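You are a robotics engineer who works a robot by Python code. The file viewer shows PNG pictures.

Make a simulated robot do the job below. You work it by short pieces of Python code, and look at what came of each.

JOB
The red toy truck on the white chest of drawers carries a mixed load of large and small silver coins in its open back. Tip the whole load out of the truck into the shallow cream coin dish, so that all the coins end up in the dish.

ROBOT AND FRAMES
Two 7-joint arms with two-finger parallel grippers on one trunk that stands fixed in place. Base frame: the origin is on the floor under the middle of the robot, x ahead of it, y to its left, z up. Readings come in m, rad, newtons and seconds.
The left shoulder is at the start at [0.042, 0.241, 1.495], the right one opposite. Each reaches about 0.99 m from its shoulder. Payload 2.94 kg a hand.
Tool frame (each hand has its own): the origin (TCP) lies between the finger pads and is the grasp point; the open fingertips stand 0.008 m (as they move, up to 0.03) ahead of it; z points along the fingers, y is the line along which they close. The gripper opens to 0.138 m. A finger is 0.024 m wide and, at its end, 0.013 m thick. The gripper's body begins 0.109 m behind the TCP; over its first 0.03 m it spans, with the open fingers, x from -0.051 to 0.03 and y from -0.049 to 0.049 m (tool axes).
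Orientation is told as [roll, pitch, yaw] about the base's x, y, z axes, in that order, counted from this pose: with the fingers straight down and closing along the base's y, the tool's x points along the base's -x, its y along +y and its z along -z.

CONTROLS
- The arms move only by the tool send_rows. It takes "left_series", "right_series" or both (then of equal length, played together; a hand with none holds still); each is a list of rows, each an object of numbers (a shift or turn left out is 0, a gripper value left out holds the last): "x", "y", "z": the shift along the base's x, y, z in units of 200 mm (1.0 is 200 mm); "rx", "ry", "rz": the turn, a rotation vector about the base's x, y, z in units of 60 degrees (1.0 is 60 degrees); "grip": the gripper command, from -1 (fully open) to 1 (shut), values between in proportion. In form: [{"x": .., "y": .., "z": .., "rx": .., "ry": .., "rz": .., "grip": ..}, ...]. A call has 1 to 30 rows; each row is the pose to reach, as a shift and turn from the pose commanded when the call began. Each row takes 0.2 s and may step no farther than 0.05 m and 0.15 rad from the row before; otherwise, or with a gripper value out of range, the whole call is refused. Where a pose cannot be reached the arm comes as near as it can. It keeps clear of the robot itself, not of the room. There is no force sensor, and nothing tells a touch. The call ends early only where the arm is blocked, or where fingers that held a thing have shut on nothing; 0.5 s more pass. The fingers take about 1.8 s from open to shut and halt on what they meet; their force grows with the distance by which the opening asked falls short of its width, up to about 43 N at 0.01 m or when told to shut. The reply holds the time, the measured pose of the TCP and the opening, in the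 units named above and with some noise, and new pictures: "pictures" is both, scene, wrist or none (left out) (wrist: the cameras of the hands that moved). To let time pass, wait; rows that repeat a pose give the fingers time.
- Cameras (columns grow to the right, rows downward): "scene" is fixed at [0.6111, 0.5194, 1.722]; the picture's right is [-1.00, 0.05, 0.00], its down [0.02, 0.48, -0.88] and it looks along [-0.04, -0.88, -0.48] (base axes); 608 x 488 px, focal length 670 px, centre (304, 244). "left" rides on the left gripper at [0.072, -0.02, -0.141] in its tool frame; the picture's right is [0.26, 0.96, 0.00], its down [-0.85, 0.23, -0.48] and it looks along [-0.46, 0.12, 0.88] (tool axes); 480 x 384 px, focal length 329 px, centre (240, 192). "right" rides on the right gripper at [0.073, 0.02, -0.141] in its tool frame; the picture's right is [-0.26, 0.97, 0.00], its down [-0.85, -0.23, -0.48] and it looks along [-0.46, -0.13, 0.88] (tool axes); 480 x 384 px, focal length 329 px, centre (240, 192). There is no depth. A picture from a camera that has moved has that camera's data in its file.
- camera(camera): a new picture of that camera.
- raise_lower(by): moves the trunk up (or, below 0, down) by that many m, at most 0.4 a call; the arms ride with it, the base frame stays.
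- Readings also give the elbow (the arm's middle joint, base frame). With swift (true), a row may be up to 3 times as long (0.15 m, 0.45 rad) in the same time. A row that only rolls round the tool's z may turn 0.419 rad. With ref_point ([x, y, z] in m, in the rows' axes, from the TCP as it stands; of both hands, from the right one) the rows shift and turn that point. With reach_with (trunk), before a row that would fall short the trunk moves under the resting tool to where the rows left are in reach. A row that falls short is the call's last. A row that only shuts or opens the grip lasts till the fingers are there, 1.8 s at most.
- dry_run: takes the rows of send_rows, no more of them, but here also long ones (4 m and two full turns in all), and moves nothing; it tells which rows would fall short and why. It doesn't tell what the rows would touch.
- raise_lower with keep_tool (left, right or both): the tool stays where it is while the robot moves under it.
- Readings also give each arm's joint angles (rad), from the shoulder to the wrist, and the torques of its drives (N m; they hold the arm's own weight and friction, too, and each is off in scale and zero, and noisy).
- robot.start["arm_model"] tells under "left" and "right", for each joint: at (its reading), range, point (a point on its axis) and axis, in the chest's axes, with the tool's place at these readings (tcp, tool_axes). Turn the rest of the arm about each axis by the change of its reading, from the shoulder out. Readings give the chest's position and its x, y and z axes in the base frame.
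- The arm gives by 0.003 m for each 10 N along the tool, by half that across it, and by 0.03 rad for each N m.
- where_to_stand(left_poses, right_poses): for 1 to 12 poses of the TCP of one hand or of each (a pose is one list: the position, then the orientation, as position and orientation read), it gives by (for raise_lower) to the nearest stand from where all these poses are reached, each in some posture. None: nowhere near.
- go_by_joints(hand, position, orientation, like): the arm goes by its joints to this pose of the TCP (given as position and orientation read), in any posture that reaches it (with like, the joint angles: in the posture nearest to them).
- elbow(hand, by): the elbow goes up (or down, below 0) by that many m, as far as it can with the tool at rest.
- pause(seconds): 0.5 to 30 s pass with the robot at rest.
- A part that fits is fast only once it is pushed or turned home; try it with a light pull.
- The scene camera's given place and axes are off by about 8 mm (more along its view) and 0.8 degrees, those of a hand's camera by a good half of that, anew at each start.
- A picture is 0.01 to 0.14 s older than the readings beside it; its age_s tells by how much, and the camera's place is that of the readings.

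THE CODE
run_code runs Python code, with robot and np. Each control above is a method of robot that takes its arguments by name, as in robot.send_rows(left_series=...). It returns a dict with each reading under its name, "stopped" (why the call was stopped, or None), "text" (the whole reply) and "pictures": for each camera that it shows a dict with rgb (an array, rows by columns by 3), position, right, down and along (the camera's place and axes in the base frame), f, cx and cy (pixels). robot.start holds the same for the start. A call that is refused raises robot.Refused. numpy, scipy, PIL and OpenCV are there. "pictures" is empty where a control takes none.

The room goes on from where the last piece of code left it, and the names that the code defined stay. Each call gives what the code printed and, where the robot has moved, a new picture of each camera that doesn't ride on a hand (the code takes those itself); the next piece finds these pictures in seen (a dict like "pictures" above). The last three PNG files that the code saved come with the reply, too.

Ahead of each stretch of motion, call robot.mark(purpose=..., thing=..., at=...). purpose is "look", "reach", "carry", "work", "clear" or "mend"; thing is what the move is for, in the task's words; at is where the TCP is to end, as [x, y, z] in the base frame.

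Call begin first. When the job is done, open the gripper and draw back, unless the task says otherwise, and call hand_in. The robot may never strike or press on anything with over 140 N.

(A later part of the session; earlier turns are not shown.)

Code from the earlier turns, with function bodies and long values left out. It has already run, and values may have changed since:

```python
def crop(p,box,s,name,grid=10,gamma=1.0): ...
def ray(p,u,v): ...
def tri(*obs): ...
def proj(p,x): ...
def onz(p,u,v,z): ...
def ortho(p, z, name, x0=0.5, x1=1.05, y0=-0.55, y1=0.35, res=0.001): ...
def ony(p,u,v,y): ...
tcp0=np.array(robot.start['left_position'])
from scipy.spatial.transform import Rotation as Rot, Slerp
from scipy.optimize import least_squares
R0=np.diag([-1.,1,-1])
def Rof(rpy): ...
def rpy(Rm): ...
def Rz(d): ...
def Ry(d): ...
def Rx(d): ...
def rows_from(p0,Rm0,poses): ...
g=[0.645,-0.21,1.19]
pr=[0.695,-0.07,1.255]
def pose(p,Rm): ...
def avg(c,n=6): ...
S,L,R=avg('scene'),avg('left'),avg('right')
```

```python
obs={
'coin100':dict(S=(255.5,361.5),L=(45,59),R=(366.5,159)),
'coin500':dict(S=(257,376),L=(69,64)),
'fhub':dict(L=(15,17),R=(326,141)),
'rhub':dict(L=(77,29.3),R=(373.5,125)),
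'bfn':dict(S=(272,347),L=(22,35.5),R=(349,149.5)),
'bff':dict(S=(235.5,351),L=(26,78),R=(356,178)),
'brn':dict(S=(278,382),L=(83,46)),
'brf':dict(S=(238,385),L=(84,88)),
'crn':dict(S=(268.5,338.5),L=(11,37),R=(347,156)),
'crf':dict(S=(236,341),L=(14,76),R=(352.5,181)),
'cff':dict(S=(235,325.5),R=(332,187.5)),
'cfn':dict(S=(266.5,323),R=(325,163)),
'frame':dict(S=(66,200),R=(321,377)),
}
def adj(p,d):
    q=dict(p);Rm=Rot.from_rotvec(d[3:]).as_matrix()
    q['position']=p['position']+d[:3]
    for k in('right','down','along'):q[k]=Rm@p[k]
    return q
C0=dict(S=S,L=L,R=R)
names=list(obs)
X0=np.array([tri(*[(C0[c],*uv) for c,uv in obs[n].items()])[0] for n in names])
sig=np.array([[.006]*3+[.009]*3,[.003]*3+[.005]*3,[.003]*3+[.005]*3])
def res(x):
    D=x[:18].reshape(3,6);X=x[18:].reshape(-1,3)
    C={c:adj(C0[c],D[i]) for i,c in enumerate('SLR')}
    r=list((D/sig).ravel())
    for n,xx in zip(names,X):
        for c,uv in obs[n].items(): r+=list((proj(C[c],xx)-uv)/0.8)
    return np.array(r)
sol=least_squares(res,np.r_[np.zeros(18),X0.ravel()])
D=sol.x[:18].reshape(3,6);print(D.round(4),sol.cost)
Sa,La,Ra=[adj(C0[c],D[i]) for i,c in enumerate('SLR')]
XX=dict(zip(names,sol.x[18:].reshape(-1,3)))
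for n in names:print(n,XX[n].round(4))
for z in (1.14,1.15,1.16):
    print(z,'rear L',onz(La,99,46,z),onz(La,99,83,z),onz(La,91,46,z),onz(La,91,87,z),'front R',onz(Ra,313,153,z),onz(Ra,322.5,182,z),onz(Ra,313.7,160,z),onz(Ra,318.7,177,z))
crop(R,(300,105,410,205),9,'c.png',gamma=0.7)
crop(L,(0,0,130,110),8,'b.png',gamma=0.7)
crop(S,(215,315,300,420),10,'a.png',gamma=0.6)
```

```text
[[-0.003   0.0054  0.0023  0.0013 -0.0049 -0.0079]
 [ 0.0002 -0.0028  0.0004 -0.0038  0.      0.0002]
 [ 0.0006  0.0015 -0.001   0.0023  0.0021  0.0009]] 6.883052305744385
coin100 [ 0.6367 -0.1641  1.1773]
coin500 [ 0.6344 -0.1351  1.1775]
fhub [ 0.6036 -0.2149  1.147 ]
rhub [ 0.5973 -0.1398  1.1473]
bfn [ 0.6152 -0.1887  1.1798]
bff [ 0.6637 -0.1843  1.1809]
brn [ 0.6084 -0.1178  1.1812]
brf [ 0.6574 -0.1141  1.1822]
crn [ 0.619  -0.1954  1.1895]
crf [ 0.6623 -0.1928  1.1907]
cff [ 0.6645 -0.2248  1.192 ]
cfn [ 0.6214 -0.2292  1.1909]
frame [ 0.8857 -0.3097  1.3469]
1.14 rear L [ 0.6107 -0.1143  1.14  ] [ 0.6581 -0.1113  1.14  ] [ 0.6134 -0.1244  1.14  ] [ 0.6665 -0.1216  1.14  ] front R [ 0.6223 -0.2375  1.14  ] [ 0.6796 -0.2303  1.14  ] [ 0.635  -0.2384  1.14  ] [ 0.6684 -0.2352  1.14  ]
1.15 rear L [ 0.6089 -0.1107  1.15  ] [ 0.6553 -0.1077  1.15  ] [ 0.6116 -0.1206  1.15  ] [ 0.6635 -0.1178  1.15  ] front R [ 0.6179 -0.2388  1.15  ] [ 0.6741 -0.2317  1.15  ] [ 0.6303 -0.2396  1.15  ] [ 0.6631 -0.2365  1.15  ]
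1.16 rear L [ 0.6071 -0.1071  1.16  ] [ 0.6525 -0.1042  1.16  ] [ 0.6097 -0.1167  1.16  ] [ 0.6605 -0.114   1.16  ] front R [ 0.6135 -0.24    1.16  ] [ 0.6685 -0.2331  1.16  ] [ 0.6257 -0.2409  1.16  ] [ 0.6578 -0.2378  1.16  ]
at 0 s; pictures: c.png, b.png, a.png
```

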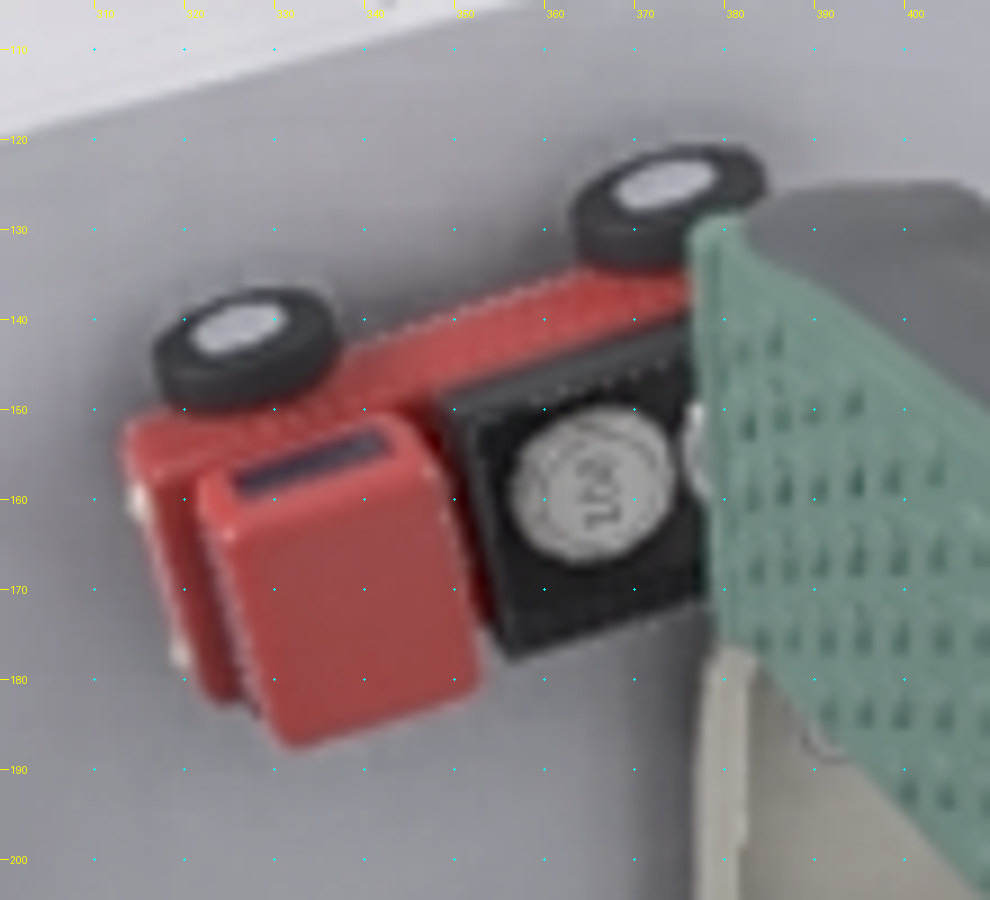

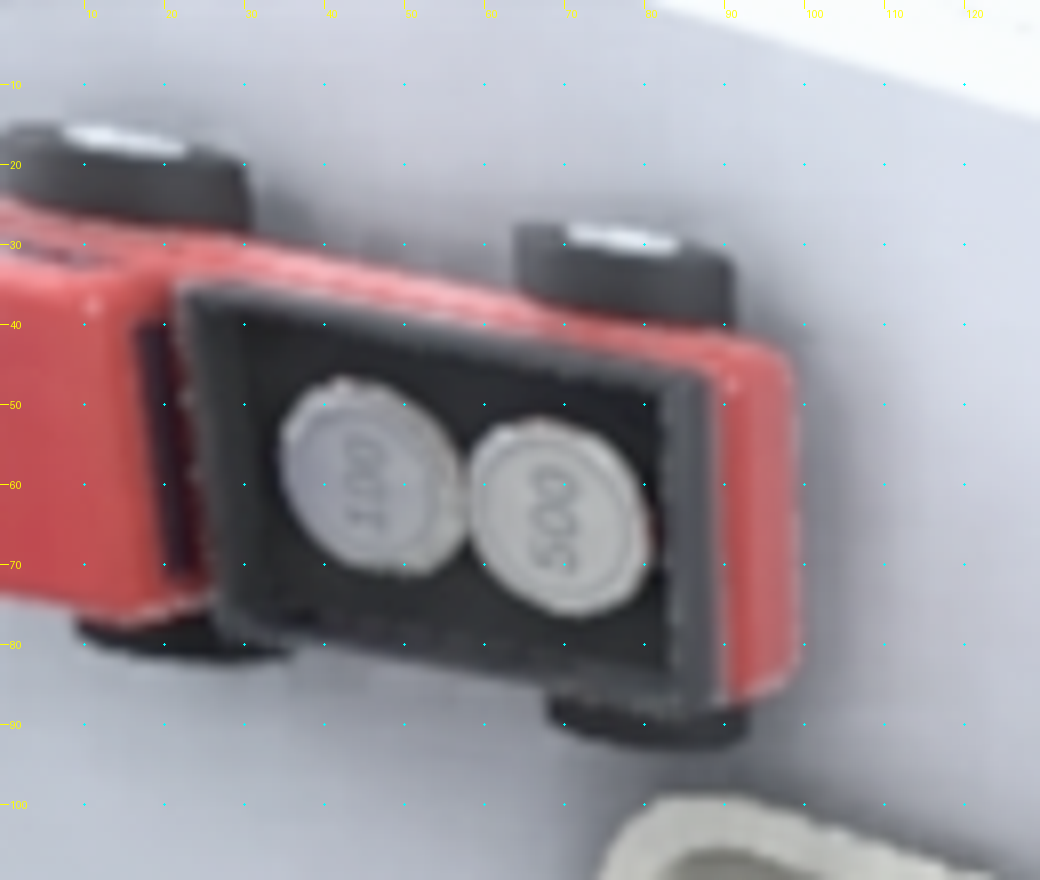

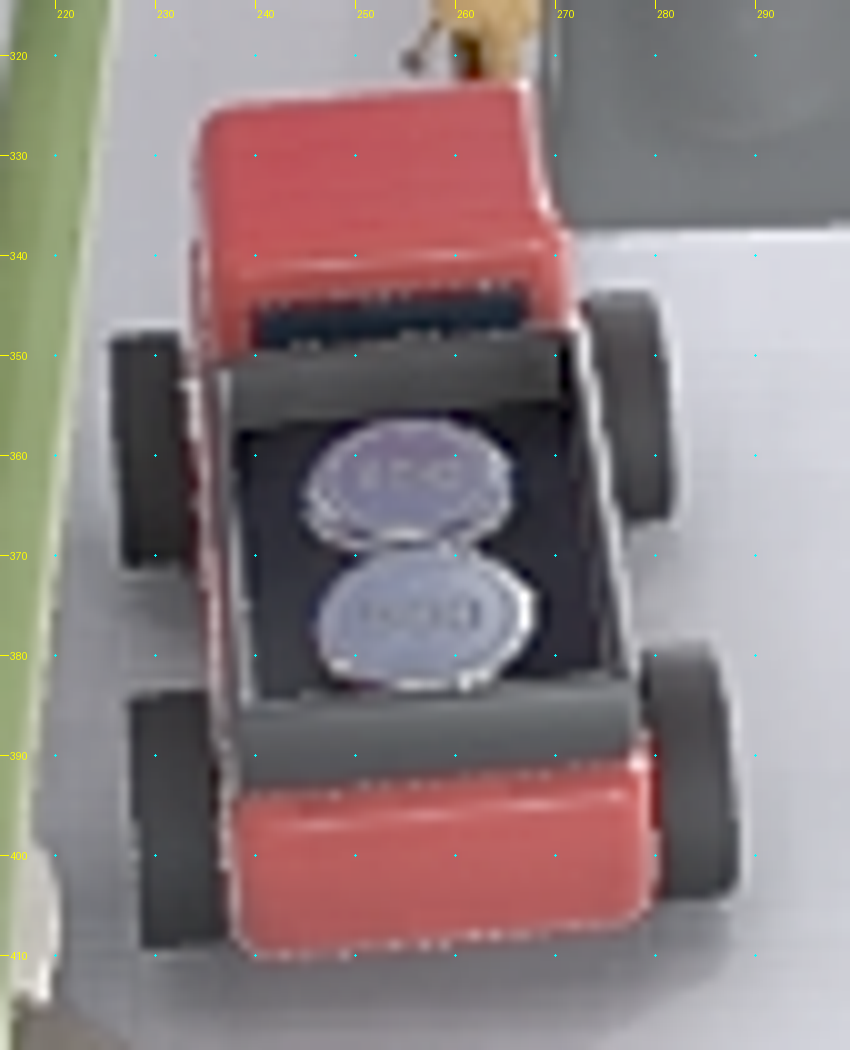

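```python
crop(R,(360,110,480,260),7,'a.png',gamma=0.7)
crop(R,(0,180,140,384),5,'b.png',gamma=0.7)
crop(L,(0,110,130,384),4,'c.png',grid=20,gamma=0.7)
```

```text
at 0 s; pictures: a.png, b.png, c.png
```

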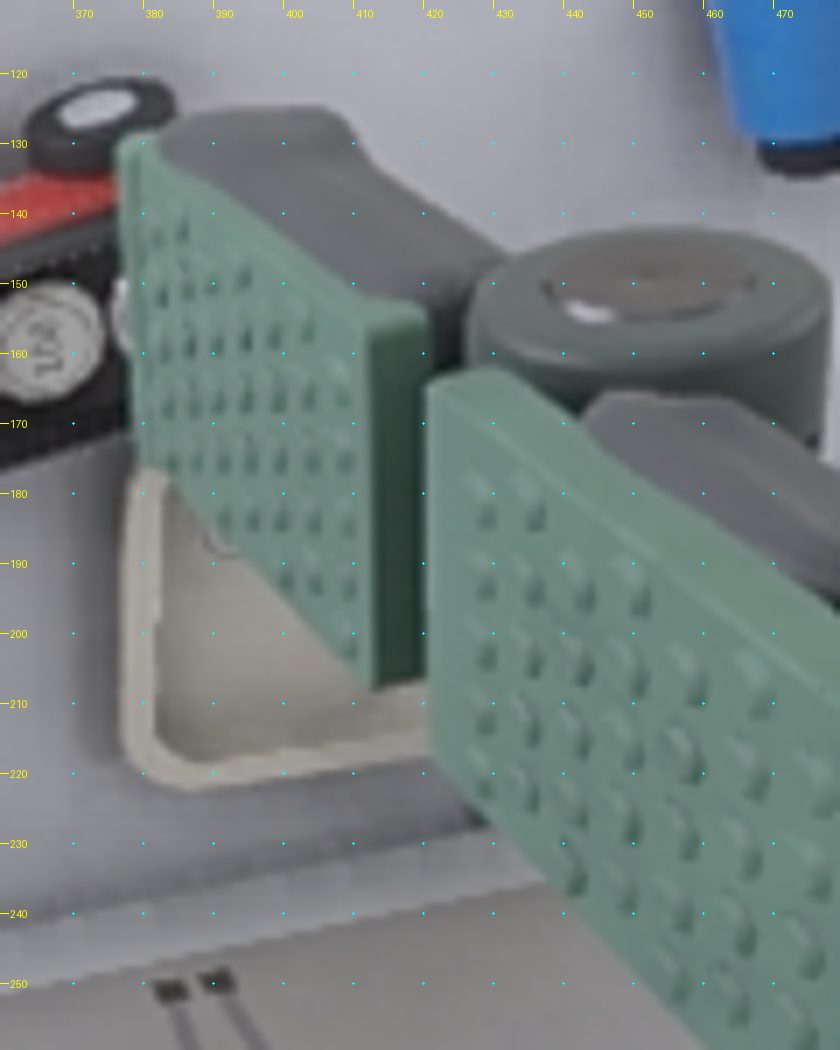

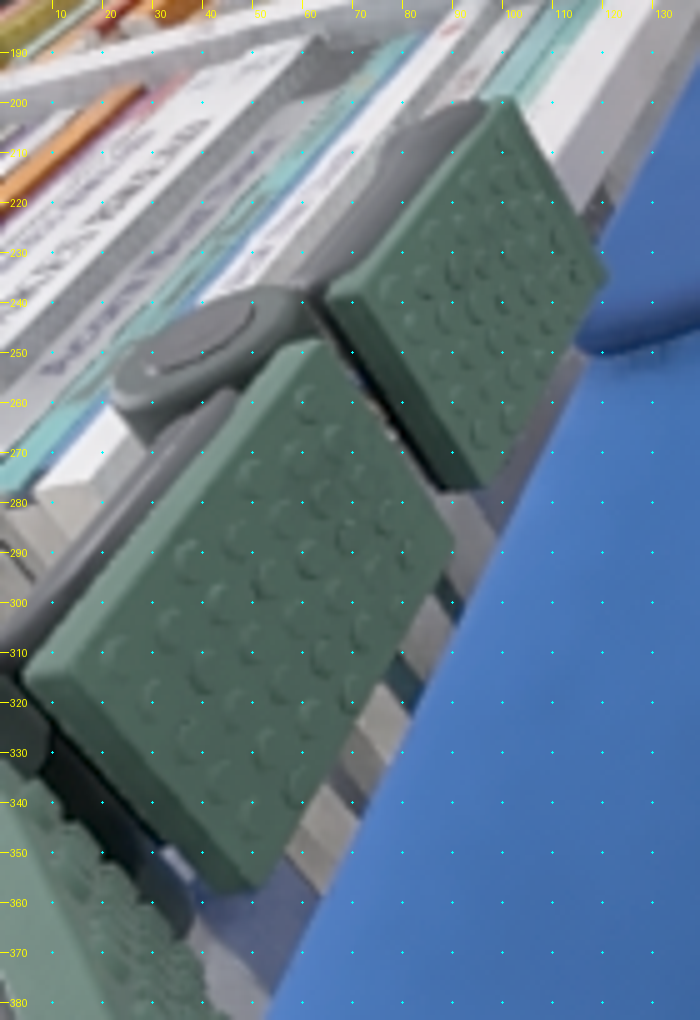

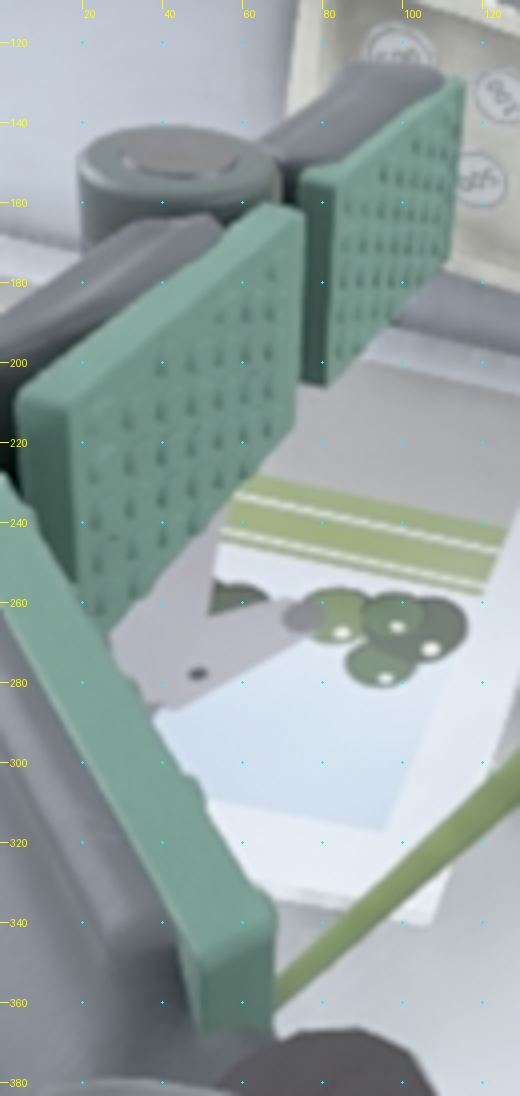

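```python
pR0=np.array(robot.start['right_position']);RR0=Rof(robot.start['right_orientation'])
def totool(p,tp,tR):
    q=dict(p);q['position']=tR.T@(p['position']-tp)
    for k in('right','down','along'):q[k]=tR.T@p[k]
    return q
RT=totool(R,pR0,RR0);print({k:RT[k].round(4) for k in('position','right','down','along')})
def onx(p,u,v,x):
    o,d=ray(p,u,v);return (o+d*(x-o[0])/d[0]).round(4)
for w in (0.012,0.0115):
  print(w)
  for n,(u,v,s) in dict(p_tip_t=(376,129.5,1),p_tip_b=(379,176,-1),p_end_t=(412,155.5,1),p_end_b=(412.5,208.5,-1),p_mid_t=(420.3,164,1),p_mid_b=(421,219,-1),
   m_tip_t=(102,198.5,1),m_tip_b=(121.5,235,-1),m_end_t=(70,238,1),m_end_b=(96,277.5,-1),m_mid_t=(64,247,1),m_mid_b=(90.5,288,-1),m_mid2_t=(13,314,1),m_mid2_b=(50,358,-1),
   kn_c=(452,150,1.1),kn_o=(478,150,1.1),tip_o=(408,126,0.9)).items():
    print(n,onx(RT,u,v,s*w))
for pitch in (10,15,20,30):
    Rg=Rz(5)@Ry(-(90-pitch))@R0
    ps=[([0.55,-0.18,1.20],Rg),([0.635,-0.175,1.16],Rg),([0.72,-0.15,1.21],Rg),([0.74,-0.12,1.24],Rx(-60)@Rg),([0.74,-0.08,1.245],Rx(-125)@Rg)]
    print(pitch,robot.dry_run(right_series=rows_from(pR0,RR0,ps))['text'])
```

```text
{'position': array([ 0.071 ,  0.0196, -0.1401]), 'right': array([-0.2618,  0.9651,  0.0028]), 'down': array([-0.8504, -0.2294, -0.4735]), 'along': array([-0.4564, -0.1263,  0.8808])}
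0.012
p_tip_t [0.012  0.0659 0.0022]
p_tip_b [-0.012   0.0658  0.0028]
p_end_t [ 0.012   0.0674 -0.0296]
p_end_b [-0.012   0.0676 -0.0281]
p_mid_t [ 0.012   0.0668 -0.0369]
p_mid_b [-0.012   0.0674 -0.0357]
m_tip_t [ 0.012  -0.0675  0.0012]
m_tip_b [-0.012  -0.0688  0.0033]
m_end_t [ 0.012  -0.0686 -0.0311]
m_end_b [-0.012  -0.0702 -0.0286]
m_mid_t [ 0.012  -0.0681 -0.0372]
m_mid_b [-0.012  -0.07   -0.0351]
m_mid2_t [ 0.012  -0.068  -0.0699]
m_mid2_b [-0.012  -0.0708 -0.0678]
kn_c [ 0.0132  0.0784 -0.0346]
kn_o [ 0.0132  0.0843 -0.0386]
tip_o [0.0108 0.0788 0.0002]
0.0115
p_tip_t [0.0115 0.0663 0.0034]
p_tip_b [-0.0115  0.0655  0.0019]
p_end_t [ 0.0115  0.0678 -0.0286]
p_end_b [-0.0115  0.0673 -0.0288]
p_mid_t [ 0.0115  0.0672 -0.036 ]
p_mid_b [-0.0115  0.0671 -0.0363]
m_tip_t [ 0.0115 -0.0682  0.0024]
m_tip_b [-0.0115 -0.0683  0.0025]
m_end_t [ 0.0115 -0.0693 -0.0302]
m_end_b [-0.0115 -0.0696 -0.0292]
m_mid_t [ 0.0115 -0.0688 -0.0363]
m_mid_b [-0.0115 -0.0695 -0.0357]
m_mid2_t [ 0.0115 -0.0688 -0.0693]
m_mid2_b [-0.0115 -0.0703 -0.0682]
kn_c [ 0.0127  0.0789 -0.0336]
kn_o [ 0.0127  0.0849 -0.0377]
tip_o [0.0103 0.0793 0.0012]
10 right hand would fall short: row 1, 2, 3, 4, 5 (row 1: joint 5 at its end (1 is at the shoulder); short by 0.067 m and 0.262 rad; another posture of the arm reaches the last pose; with reach_with the robot looks for a place from which the rows are in reach)
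15 right hand would fall short: row 1, 2, 3, 4 (row 1: joint 5 at its end (1 is at the shoulder); short by 0.053 m and 0.192 rad; another posture of the arm reaches the last pose; with reach_with the robot looks for a place from which the rows are in reach)
20 right hand would fall short: row 1, 2, 3, 4 (row 1: joint 5 at its end (1 is at the shoulder); short by 0.038 m and 0.14 rad; another posture of the arm reaches the last pose; with reach_with the robot looks for a place from which the rows are in reach)
30 right hand would fall short: row 1, 2 (row 1: joint 5 at its end (1 is at the shoulder); short by 0.004 m and 0.017 rad; another posture of the arm reaches the last pose; with reach_with the robot looks for a place from which the rows are in reach)
at 0 s; pictures: scene
```

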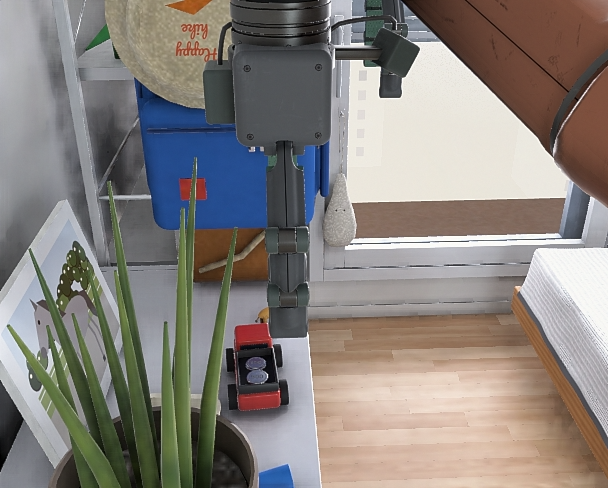

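```python
AM=robot.start['arm_model'];CP=np.array(robot.start['chest position']);CA=np.array(robot.start['chest axes']).T
def fk(hand,q,cp=CP,ca=CA):
    m=AM[hand];Rm=np.eye(3);t=np.zeros(3);pts=[]
    for i in range(7):
        p=np.array(m['point'][i]);a=np.array(m['axis'][i]);pts.append(Rm@p+t)
        Ri=Rot.from_rotvec(a/np.linalg.norm(a)*(q[i]-m['at'][i])).as_matrix()
        t=t+Rm@(p-Ri@p);Rm=Rm@Ri
    return ca@(Rm@np.array(m['tcp'])+t)+cp, ca@Rm@np.array(m['tool_axes']).T, np.array(pts)@ca.T+cp
def ik(hand,p,Rm,q0):
    rg=np.array(AM[hand]['range'])
    def r(q):
        a,b,_=fk(hand,q)
        return np.r_[(a-p)*100,Rot.from_matrix(b@Rm.T).as_rotvec()*30,(q-q0)*0.3]
    s=least_squares(r,np.clip(q0,rg[:,0]+1e-3,rg[:,1]-1e-3),bounds=(rg[:,0],rg[:,1]))
    return s.x,np.linalg.norm(s.fun[:6])
def interp(a,b,n):
    sl=Slerp([0,1],Rot.from_matrix([a[1],b[1]]))
    return [(np.array(a[0])+(np.array(b[0])-a[0])*t,sl(t).as_matrix()) for t in np.linspace(0,1,n+1)[1:]]
pL0=np.array(robot.start['left_position']);RL0=Rof(robot.start['left_orientation'])
for hand,p0,Rs in (('left',pL0,RL0),('right',pR0,RR0)):
  for roll in (0,180,-180):
    pitch=15
    Rg=Rz(5)@Ry(-(90-pitch))@R0@Rz(roll)
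    Rh=Rz(2)@Ry(-40)@R0@Rz(roll/2)
    ps=[([0.53,(p0[1]-0.18)/2,1.33],Rh),([0.55,-0.18,1.20],Rg),([0.645,-0.175,1.16],Rg),([0.72,-0.15,1.21],Rg),([0.75,-0.12,1.24],Rx(-60)@Rg),([0.75,-0.09,1.245],Rx(-125)@Rg)]
    print(hand,roll,robot.dry_run(**{hand+'_series':rows_from(p0,Rs,ps)})['text'])
    q=np.array(AM[hand]['at']);prev=(p0,Rs)
    for w in ps:
        for pp,RR in interp(prev,w,6): q,e=ik(hand,pp,RR,q)
        print('    ',q.round(2),round(e,2),fk(hand,q)[2][3].round(2));prev=(np.array(w[0]),w[1])
```

```text
left 0 left hand would fall short: row 6 (row 6: the arm would meet the robot's body; short by 0.007 m and 0.262 rad; another posture of the arm reaches the last pose; with reach_with the robot looks for a place from which the rows are in reach)
     [ 1.59  0.56 -1.35  2.18  0.97 -1.74  1.95] 0.0 [0.41 0.3  1.52]
     [ 1.52 -0.03 -1.91  1.63  0.34 -1.85  2.32] 0.0 [0.39 0.11 1.42]
     [ 1.49 -0.04 -2.    1.33  0.31 -1.56  2.3 ] 0.0 [0.38 0.11 1.4 ]
     [ 1.56  0.06 -1.97  1.27  0.34 -1.4   2.23] 0.0 [0.4  0.14 1.44]
     [ 1.28  0.32 -1.62  1.38 -0.17 -1.13  3.  ] 0.0 [0.4  0.25 1.37]
     [ 0.43 -0.4  -0.15  1.24 -1.11 -0.14  3.  ] 1.26 [0.18 0.09 1.17]
left 180 every row is in reach
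     [ 1.68  0.58 -1.44  2.19  1.01 -1.65  0.44] 0.0 [0.41 0.3  1.56]
     [ 1.92 -0.15 -2.16  1.69  0.75 -1.63 -0.45] 0.0 [0.35 0.03 1.53]
     [ 1.8  -0.17 -2.31  1.39  0.68 -1.4  -0.52] 0.0 [0.36 0.04 1.49]
     [ 1.84 -0.06 -2.32  1.33  0.67 -1.24 -0.6 ] 0.0 [0.38 0.07 1.52]
     [ 1.63  0.29 -2.09  1.43  0.07 -1.14  0.29] 0.0 [0.42 0.21 1.49]
     [ 1.29  0.38 -1.82  1.3  -0.54 -1.15  1.34] 0.0 [0.4  0.27 1.38]
left -180 left hand would fall short: row 1, 2, 3, 4, 5, 6 (row 1: joint 6, 7 at its end (1 is at the shoulder); short by 0.023 m and 0.192 rad; another posture of the arm reaches the last pose; with reach_with the robot looks for a place from which the rows are in reach)
     [ 1.11  0.32 -0.95  2.11  0.51 -2.01  3.  ] 3.59 [0.38 0.27 1.33]
     [-0.25 -0.4  -0.67  1.92 -0.4  -0.51  3.  ] 18.12 [-0.03  0.08  1.14]
     [ 0.09 -0.4  -0.39  1.61 -0.23 -0.44  3.  ] 17.98 [0.08 0.09 1.13]
     [ 0.39 -0.4  -0.2   1.49 -0.2  -0.55  3.  ] 16.99 [0.16 0.09 1.16]
     [ 0.63 -0.16 -0.32  1.48  2.71  0.8   1.56] 0.0 [0.25 0.15 1.18]
     [ 0.45 -0.23 -0.13  1.44  2.86  0.25  2.32] 0.0 [0.2  0.14 1.15]
right 0 right hand would fall short: row 2, 3, 4, 5 (row 2: joint 5 at its end (1 is at the shoulder); short by 0.05 m and 0.209 rad; another posture of the arm reaches the last pose; with reach_with the robot looks for a place from which the rows are in reach)
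     [ 1.26  1.44 -1.01  2.21 -1.97  1.26 -2.02] 0.0 [ 0.22 -0.57  1.55]
     [-0.07  0.33 -0.04  2.27 -2.86  0.86 -3.  ] 3.04 [ 0.02 -0.37  1.11]
     [ 0.12  0.33 -0.09  1.94 -2.86  0.7  -3.  ] 3.23 [ 0.1  -0.37  1.12]
     [ 0.35  0.31 -0.09  1.78 -2.86  0.78 -3.  ] 3.52 [ 0.19 -0.35  1.15]
     [ 2.    0.22 -2.47  1.55 -2.53  1.17 -1.56] 0.0 [ 0.39 -0.16  1.61]
     [ 1.91 -0.02 -2.57  1.34 -2.45  1.42 -2.6 ] 0.0 [ 0.38 -0.09  1.55]
right 180 right hand would fall short: row 2, 3, 4, 5, 6 (row 2: the arm would meet the robot's body; short by 0.005 m and 0.052 rad; another posture of the arm reaches the last pose; with reach_with the robot looks for a place from which the rows are in reach)
     [ 1.27  1.44 -1.01  2.21 -1.97  1.26 -0.45] 0.0 [ 0.22 -0.57  1.55]
     [-0.16 -0.18  0.1   2.26 -2.86  0.84 -0.42] 0.01 [-0.01 -0.19  1.1 ]
     [ 0.05 -0.18  0.17  1.93 -2.86  0.7  -0.46] 0.0 [ 0.07 -0.19  1.1 ]
     [ 0.34 -0.4   0.44  1.78 -2.86  0.76 -0.76] 0.95 [ 0.15 -0.11  1.15]
     [ 0.37 -0.4   0.4   1.6  -2.86  0.37 -1.8 ] 7.08 [ 0.16 -0.11  1.15]
     [ 0.37 -0.4   0.26  1.34 -2.77 -0.2  -3.  ] 4.29 [ 0.16 -0.1   1.15]
right -180 right hand would fall short: row 1, 2 (row 1: joint 7 at its end (1 is at the shoulder); short by 0.104 m and 0.89 rad; another posture of the arm reaches the last pose; with reach_with the robot looks for a place from which the rows are in reach)
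     [ 2.51  1.12 -2.57  2.22 -2.05  0.6  -3.  ] 1.23 [ 0.21 -0.43  1.78]
     [ 2.1   0.01 -2.57  2.28 -2.64  1.63 -3.  ] 5.61 [ 0.36 -0.08  1.61]
     [ 1.99  0.13 -2.57  2.03 -2.77  1.49 -3.  ] 10.71 [ 0.39 -0.13  1.59]
     [ 2.04  0.22 -2.57  1.89 -2.86  1.28 -3.  ] 12.08 [ 0.38 -0.15  1.62]
     [ 2.97 -0.4  -2.57  2.27 -2.81  0.58 -3.  ] 29.75 [0.1  0.09 1.69]
     [ 2.97 -0.4  -2.57  2.26 -2.86  0.4  -3.  ] 53.12 [0.1  0.09 1.69]
at 0 s; pictures: scene
```

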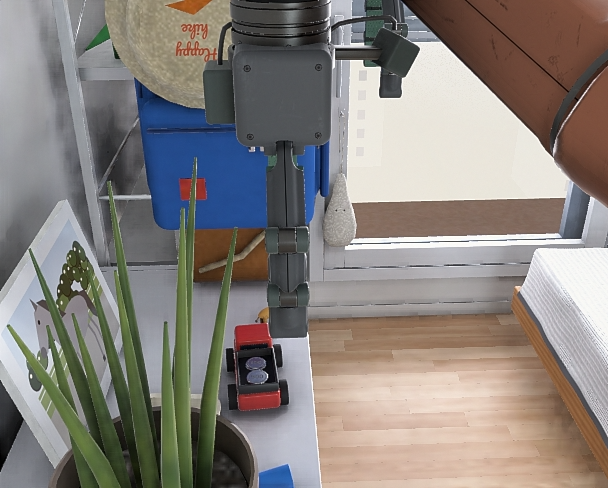

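```python
def leaf(Suv,Luv):
    o,d1=ray(La,*Luv[0]);_,d2=ray(La,*Luv[1]);n=np.cross(d1,d2);out=[]
    for uv in Suv:
        so,sd=ray(Sa,*uv);out.append((so+sd*((o-so)@n)/(sd@n)).round(3))
    return out
leaves=[leaf([(205,480),(236,228)],[(268,175),(375,384)]),leaf([(146,440),(109,181)],[(236,184),(68,362)]),leaf([(205,480),(236,228)],[(258,190),(230,384)])]
print(leaves)
def trap(n,a=0.18):
    t=(np.arange(n)+0.5)/n;v=np.minimum(1,np.minimum(t,1-t)/a);s=np.cumsum(v);return s/s[-1]
PITCH=12;YAW=4.8
Rg=Rz(YAW)@Ry(-(90-PITCH))@R0@Rz(180)
tc=np.array([0.637,-0.1745,1.159])
pre=tc-Rg[:,2]*0.068+[0,0,0.006]
B=np.array([pL0,[0.54,-0.04,1.41],[0.51,-0.18,1.23],pre])
path=[]
for s in trap(29):
    p=(1-s)**3*B[0]+3*(1-s)**2*s*B[1]+3*(1-s)*s*s*B[2]+s**3*B[3]
    path.append((p,Rz(YAW*s)@Ry(-(90-PITCH)*s)@R0@Rz(180*s),-1))
HP=np.array([[sx*0.013,sy*0.088,z] for sx in(1,-1) for sy in(1,-1) for z in(0.008,-0.035,-0.08)]+[[0.09,-0.035,-0.16],[0.09,0,-0.16],[0.08,-0.02,-0.14],[-0.051,0.025,-0.119],[-0.051,-0.025,-0.119],[-0.051,0.025,-0.158],[-0.051,-0.025,-0.158]])
LP=np.concatenate([np.linspace(l[0],l[1],30) for l in leaves])
q=np.array(AM['left']['at'])
for p,Rm,_ in path[::2]:
    W=HP@Rm.T+p;q,e=ik('left',p,Rm,q)
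    print(p.round(3),'leaf',np.linalg.norm(W[:,None]-LP[None],axis=2).min().round(3),'minz',W[:,2].min().round(3),'wrist',(p-0.257*Rm[:,2]).round(2),q.round(2))
rows=rows_from(pL0,RL0,path)
print(robot.dry_run(left_series=rows)['text'])
```

```text
[[array([0.671, 0.128, 1.288]), array([0.633, 0.135, 1.525])], [array([0.728, 0.075, 1.283]), array([ 0.747, -0.009,  1.499])], [array([0.673, 0.117, 1.276]), array([0.636, 0.086, 1.5  ])]]
[0.601 0.078 1.465] leaf 0.038 minz 1.457 wrist [0.6  0.08 1.72] [ 1.73  0.72 -1.03  1.46  1.8  -1.91  1.17]
[0.595 0.066 1.459] leaf 0.028 minz 1.45 wrist [0.58 0.07 1.72] [ 1.72  0.72 -1.03  1.54  1.77 -1.88  1.12]
[0.584 0.043 1.445] leaf 0.024 minz 1.432 wrist [0.55 0.04 1.7 ] [ 1.7   0.72 -1.03  1.67  1.7  -1.82  1.03]
[0.571 0.012 1.424] leaf 0.024 minz 1.401 wrist [0.51 0.01 1.67] [ 1.68  0.7  -1.06  1.81  1.58 -1.76  0.9 ]
[ 0.56  -0.018  1.399] leaf 0.058 minz 1.365 wrist [ 0.47 -0.02  1.64] [ 1.67  0.66 -1.13  1.92  1.45 -1.71  0.77]
[ 0.551 -0.048  1.371] leaf 0.099 minz 1.325 wrist [ 0.43 -0.05  1.6 ] [ 1.67  0.6  -1.22  2.    1.3  -1.67  0.65]
[ 0.544 -0.076  1.343] leaf 0.143 minz 1.286 wrist [ 0.4  -0.08  1.56] [ 1.69  0.53 -1.35  2.04  1.14 -1.64  0.52]
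[ 0.539 -0.101  1.313] leaf 0.178 minz 1.249 wrist [ 0.37 -0.11  1.51] [ 1.72  0.44 -1.49  2.04  1.   -1.62  0.4 ]
[ 0.538 -0.124  1.284] leaf 0.222 minz 1.215 wrist [ 0.35 -0.13  1.46] [ 1.76  0.34 -1.63  2.01  0.88 -1.61  0.28]
[ 0.539 -0.144  1.256] leaf 0.267 minz 1.187 wrist [ 0.33 -0.16  1.41] [ 1.8   0.23 -1.77  1.95  0.79 -1.6   0.15]
[ 0.543 -0.16   1.231] leaf 0.27 minz 1.168 wrist [ 0.32 -0.17  1.36] [ 1.83  0.11 -1.91  1.87  0.74 -1.6   0.01]
[ 0.55  -0.172  1.208] leaf 0.261 minz 1.159 wrist [ 0.31 -0.19  1.31] [ 1.86 -0.01 -2.04  1.77  0.71 -1.6  -0.13]
[ 0.56  -0.178  1.191] leaf 0.253 minz 1.159 wrist [ 0.32 -0.2   1.27] [ 1.88 -0.12 -2.15  1.67  0.72 -1.6  -0.29]
[ 0.568 -0.18   1.182] leaf 0.248 minz 1.158 wrist [ 0.32 -0.2   1.24] [ 1.88 -0.19 -2.23  1.61  0.73 -1.6  -0.39]
[ 0.571 -0.18   1.179] leaf 0.245 minz 1.154 wrist [ 0.32 -0.2   1.23] [ 1.88 -0.21 -2.25  1.59  0.73 -1.6  -0.42]
every row is in reach
at 0 s; pictures: scene
```

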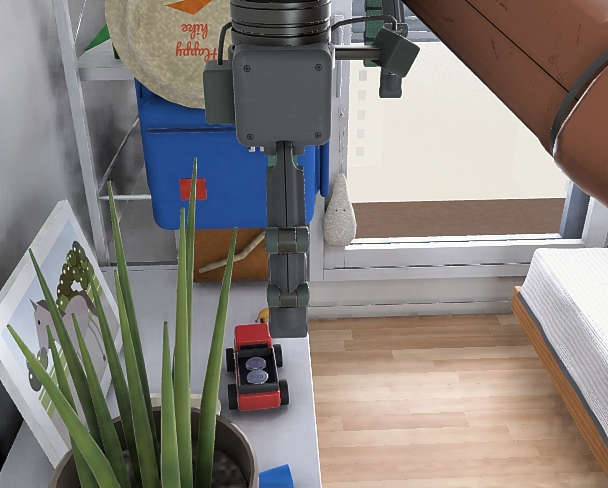

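```python
def trap2(n,a,b):
    t=(np.arange(n)+0.5)/n;v=np.minimum(1,np.minimum(t/a,(1-t)/b));s=np.cumsum(v);return s/s[-1]
B=np.array([pL0,[0.51,-0.02,1.42],[0.515,-0.18,1.24],pre])
path=[]
for s,r in zip(trap2(30,0.08,0.25),trap2(30,0.25,0.15)):
    p=(1-s)**3*B[0]+3*(1-s)**2*s*B[1]+3*(1-s)*s*s*B[2]+s**3*B[3]
    path.append((p,Rz(YAW*r)@Ry(-(90-PITCH)*r)@R0@Rz(180*r),-1))
print('leaf',min(np.linalg.norm((HP@Rm.T+p)[:,None]-LP[None],axis=2).min() for p,Rm,_ in path))
cmd=[pL0.copy(),RL0.copy()]
def go(path,pictures='both',**kw):
    r=robot.send_rows(left_series=rows_from(cmd[0],cmd[1],path),pictures=pictures,**kw)
    cmd[0],cmd[1]=np.array(path[-1][0]),path[-1][1]
    print('stopped',r['stopped'],'pos',r['left_position'],'cmd',cmd[0].round(4),'roterr',np.degrees(Rot.from_matrix(Rof(r['left_orientation'])@cmd[1].T).as_rotvec()).round(2),'gap',r['left_finger_gap'],'q',r['left_joint angles'],'elbow',r['left_elbow'],'tq',r['left_joint torques'],'chest',r['chest position'])
    return r
t=robot.dry_run(left_series=rows_from(pL0,RL0,path))['text'];print(t)
if 'every row' in t:
    robot.mark(purpose='reach',thing='red toy truck',at=[0.642,-0.174,1.158])
    r1=go(path)
    print(r1['text'])
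    S1,L1,R1=avg('scene',4),avg('left',4),avg('right',4)
    crop(L1,(0,0,480,384),2,'a.png',grid=40,gamma=0.8);crop(R1,(0,0,480,384),2,'b.png',grid=40,gamma=0.8)
```

```text
leaf 0.03495106675431794
every row is in reach
stopped None pos [0.5698, -0.1801, 1.1788] cmd [ 0.5707 -0.1801  1.1791] roterr [ 0.05 -0.15  0.44] gap 0.138 q [1.866, -0.204, -2.239, 1.583, 0.723, -1.62, -0.436] elbow [0.3521, 0.0256, 1.5052] tq [20.96, 10.52, 4.33, -2.73, -0.72, -1.41, -0.04] chest [0.0014, -0.0009, 1.4692]
clock: 6.8
left_position: [0.5698, -0.1801, 1.1788]
left_orientation: [-0.003, 1.364, -3.053]
left_finger_gap: 0.138
left_joint angles: [1.866, -0.204, -2.239, 1.583, 0.723, -1.62, -0.436]
left_joint torques: [20.96, 10.52, 4.33, -2.73, -0.72, -1.41, -0.04]
left_elbow: [0.3521, 0.0256, 1.5052]
right_position: [0.4693, -0.3228, 1.5088]
right_orientation: [0.003, -0.001, -0.002]
right_finger_gap: 0.138
right_joint angles: [1.618, 1.372, -1.004, 1.557, -1.262, 2.014, -2.496]
right_joint torques: [24.91, 6.86, 7.37, -2.46, 1.06, 0.04, 0.18]
right_elbow: [0.2453, -0.5364, 1.6116]
left joints allow a turn about the tool's z of: [2.793, -4.538]
trunk travel left (down, up): [-0.642, 0.092]
chest position: [0.0014, -0.0009, 1.4692]
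chest axes: [[1.0, 0.0, -0.0023], [0.0, 1.0, 0.0004], [0.0023, -0.0004, 1.0]]
at 7 s; pictures: scene, a.png, b.png
```

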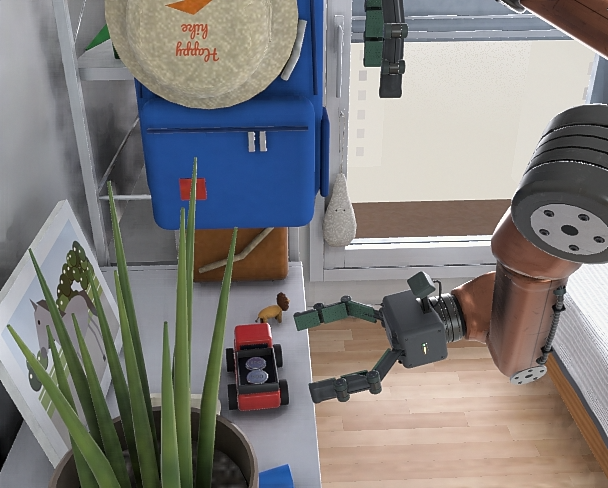

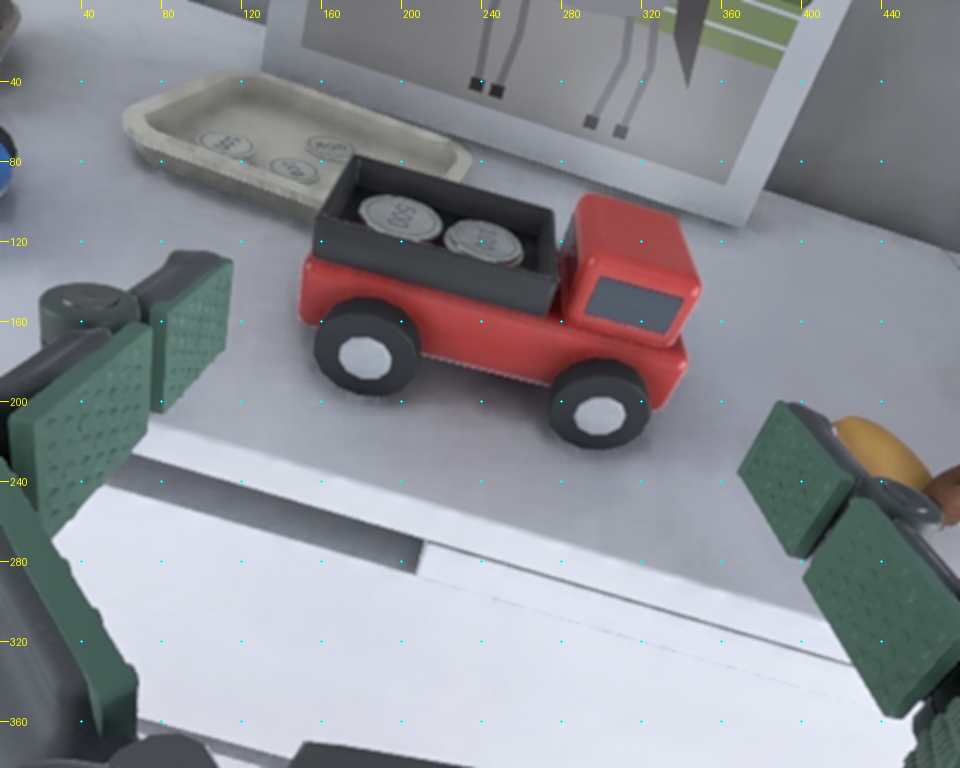

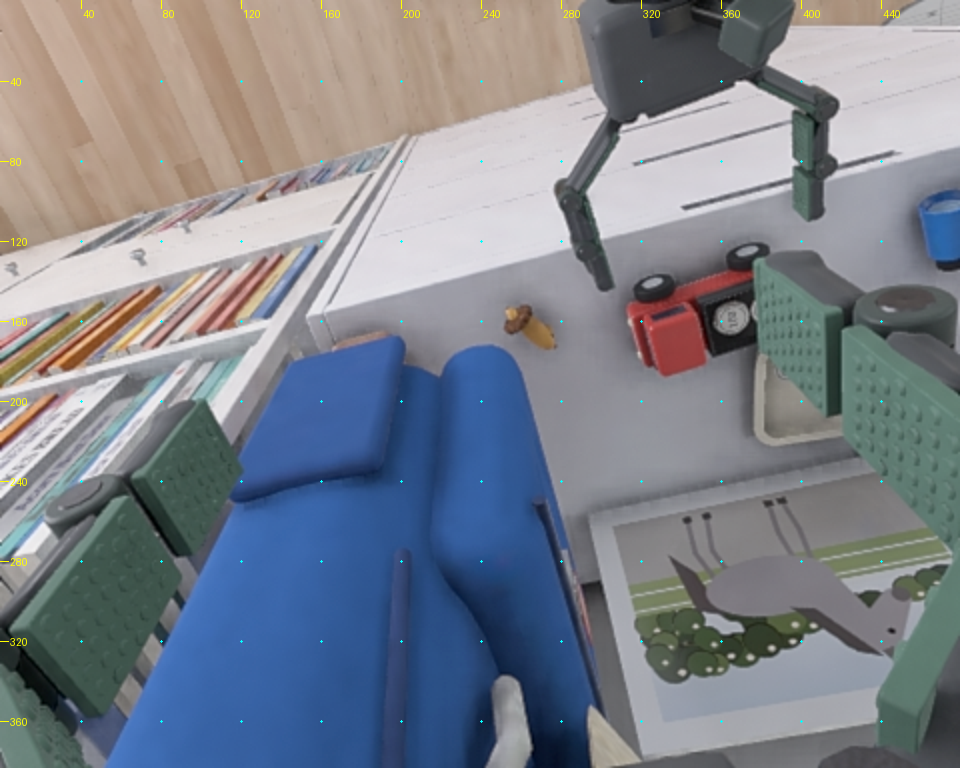

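```python
crop(L1,(140,65,355,230),5,'a.png',grid=10,gamma=0.7)
crop(L1,(50,20,250,120),6,'b.png',grid=10,gamma=0.9)
crop(L1,(350,185,480,384),5,'c.png',grid=10,gamma=0.7)
```

```text
at 7 s; pictures: a.png, b.png, c.png
```

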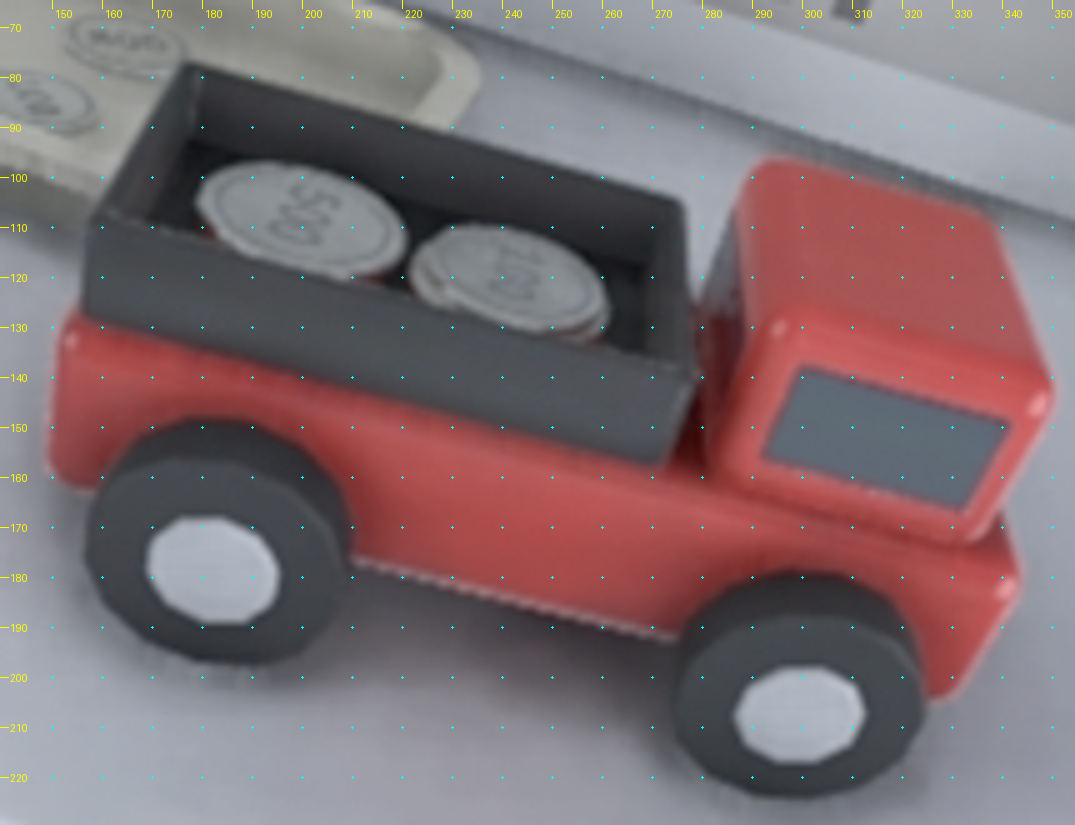

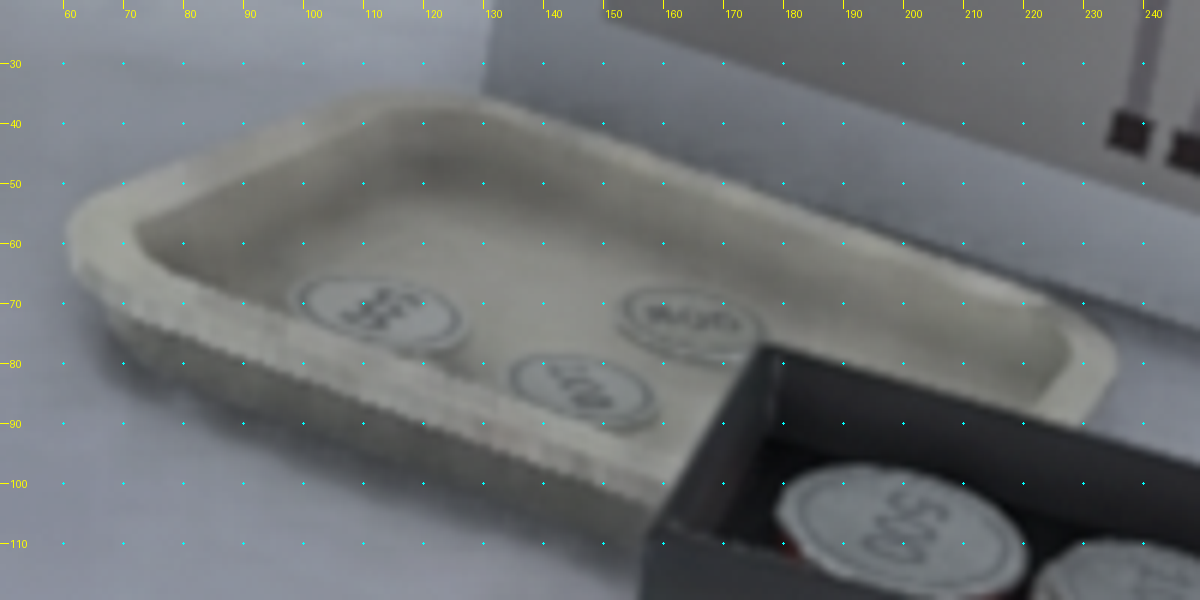

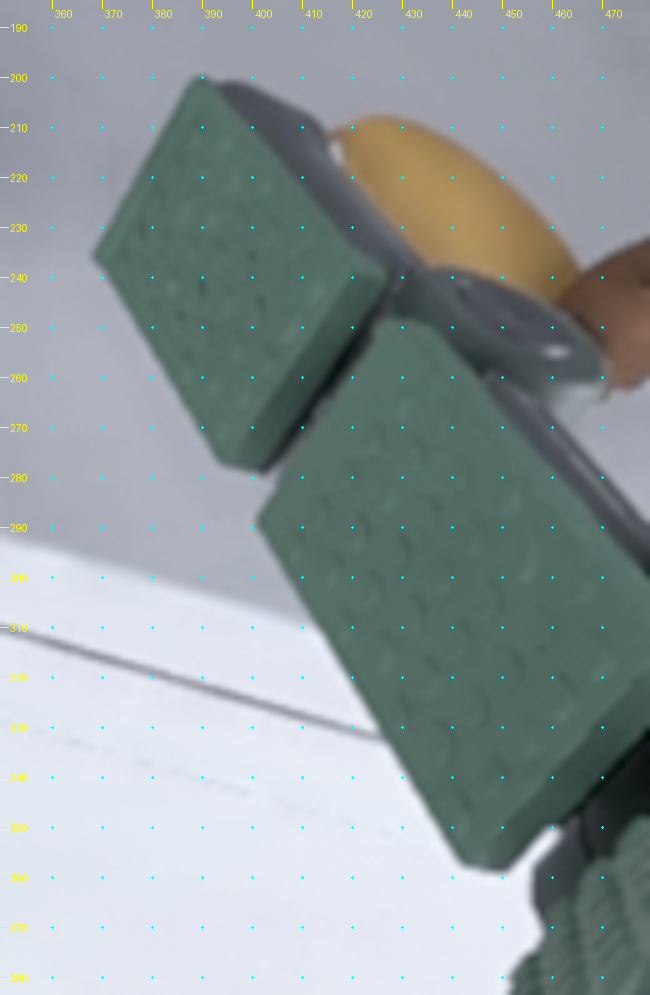

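```python
crop(L1,(0,115,130,280),6,'a.png',grid=10,gamma=0.7)
crop(S1,(215,280,400,420),6,'b.png',grid=10,gamma=0.7)
crop(R1,(265,35,430,200),6,'c.png',grid=10,gamma=0.7)
```

```text
at 7 s; pictures: a.png, b.png, c.png
```

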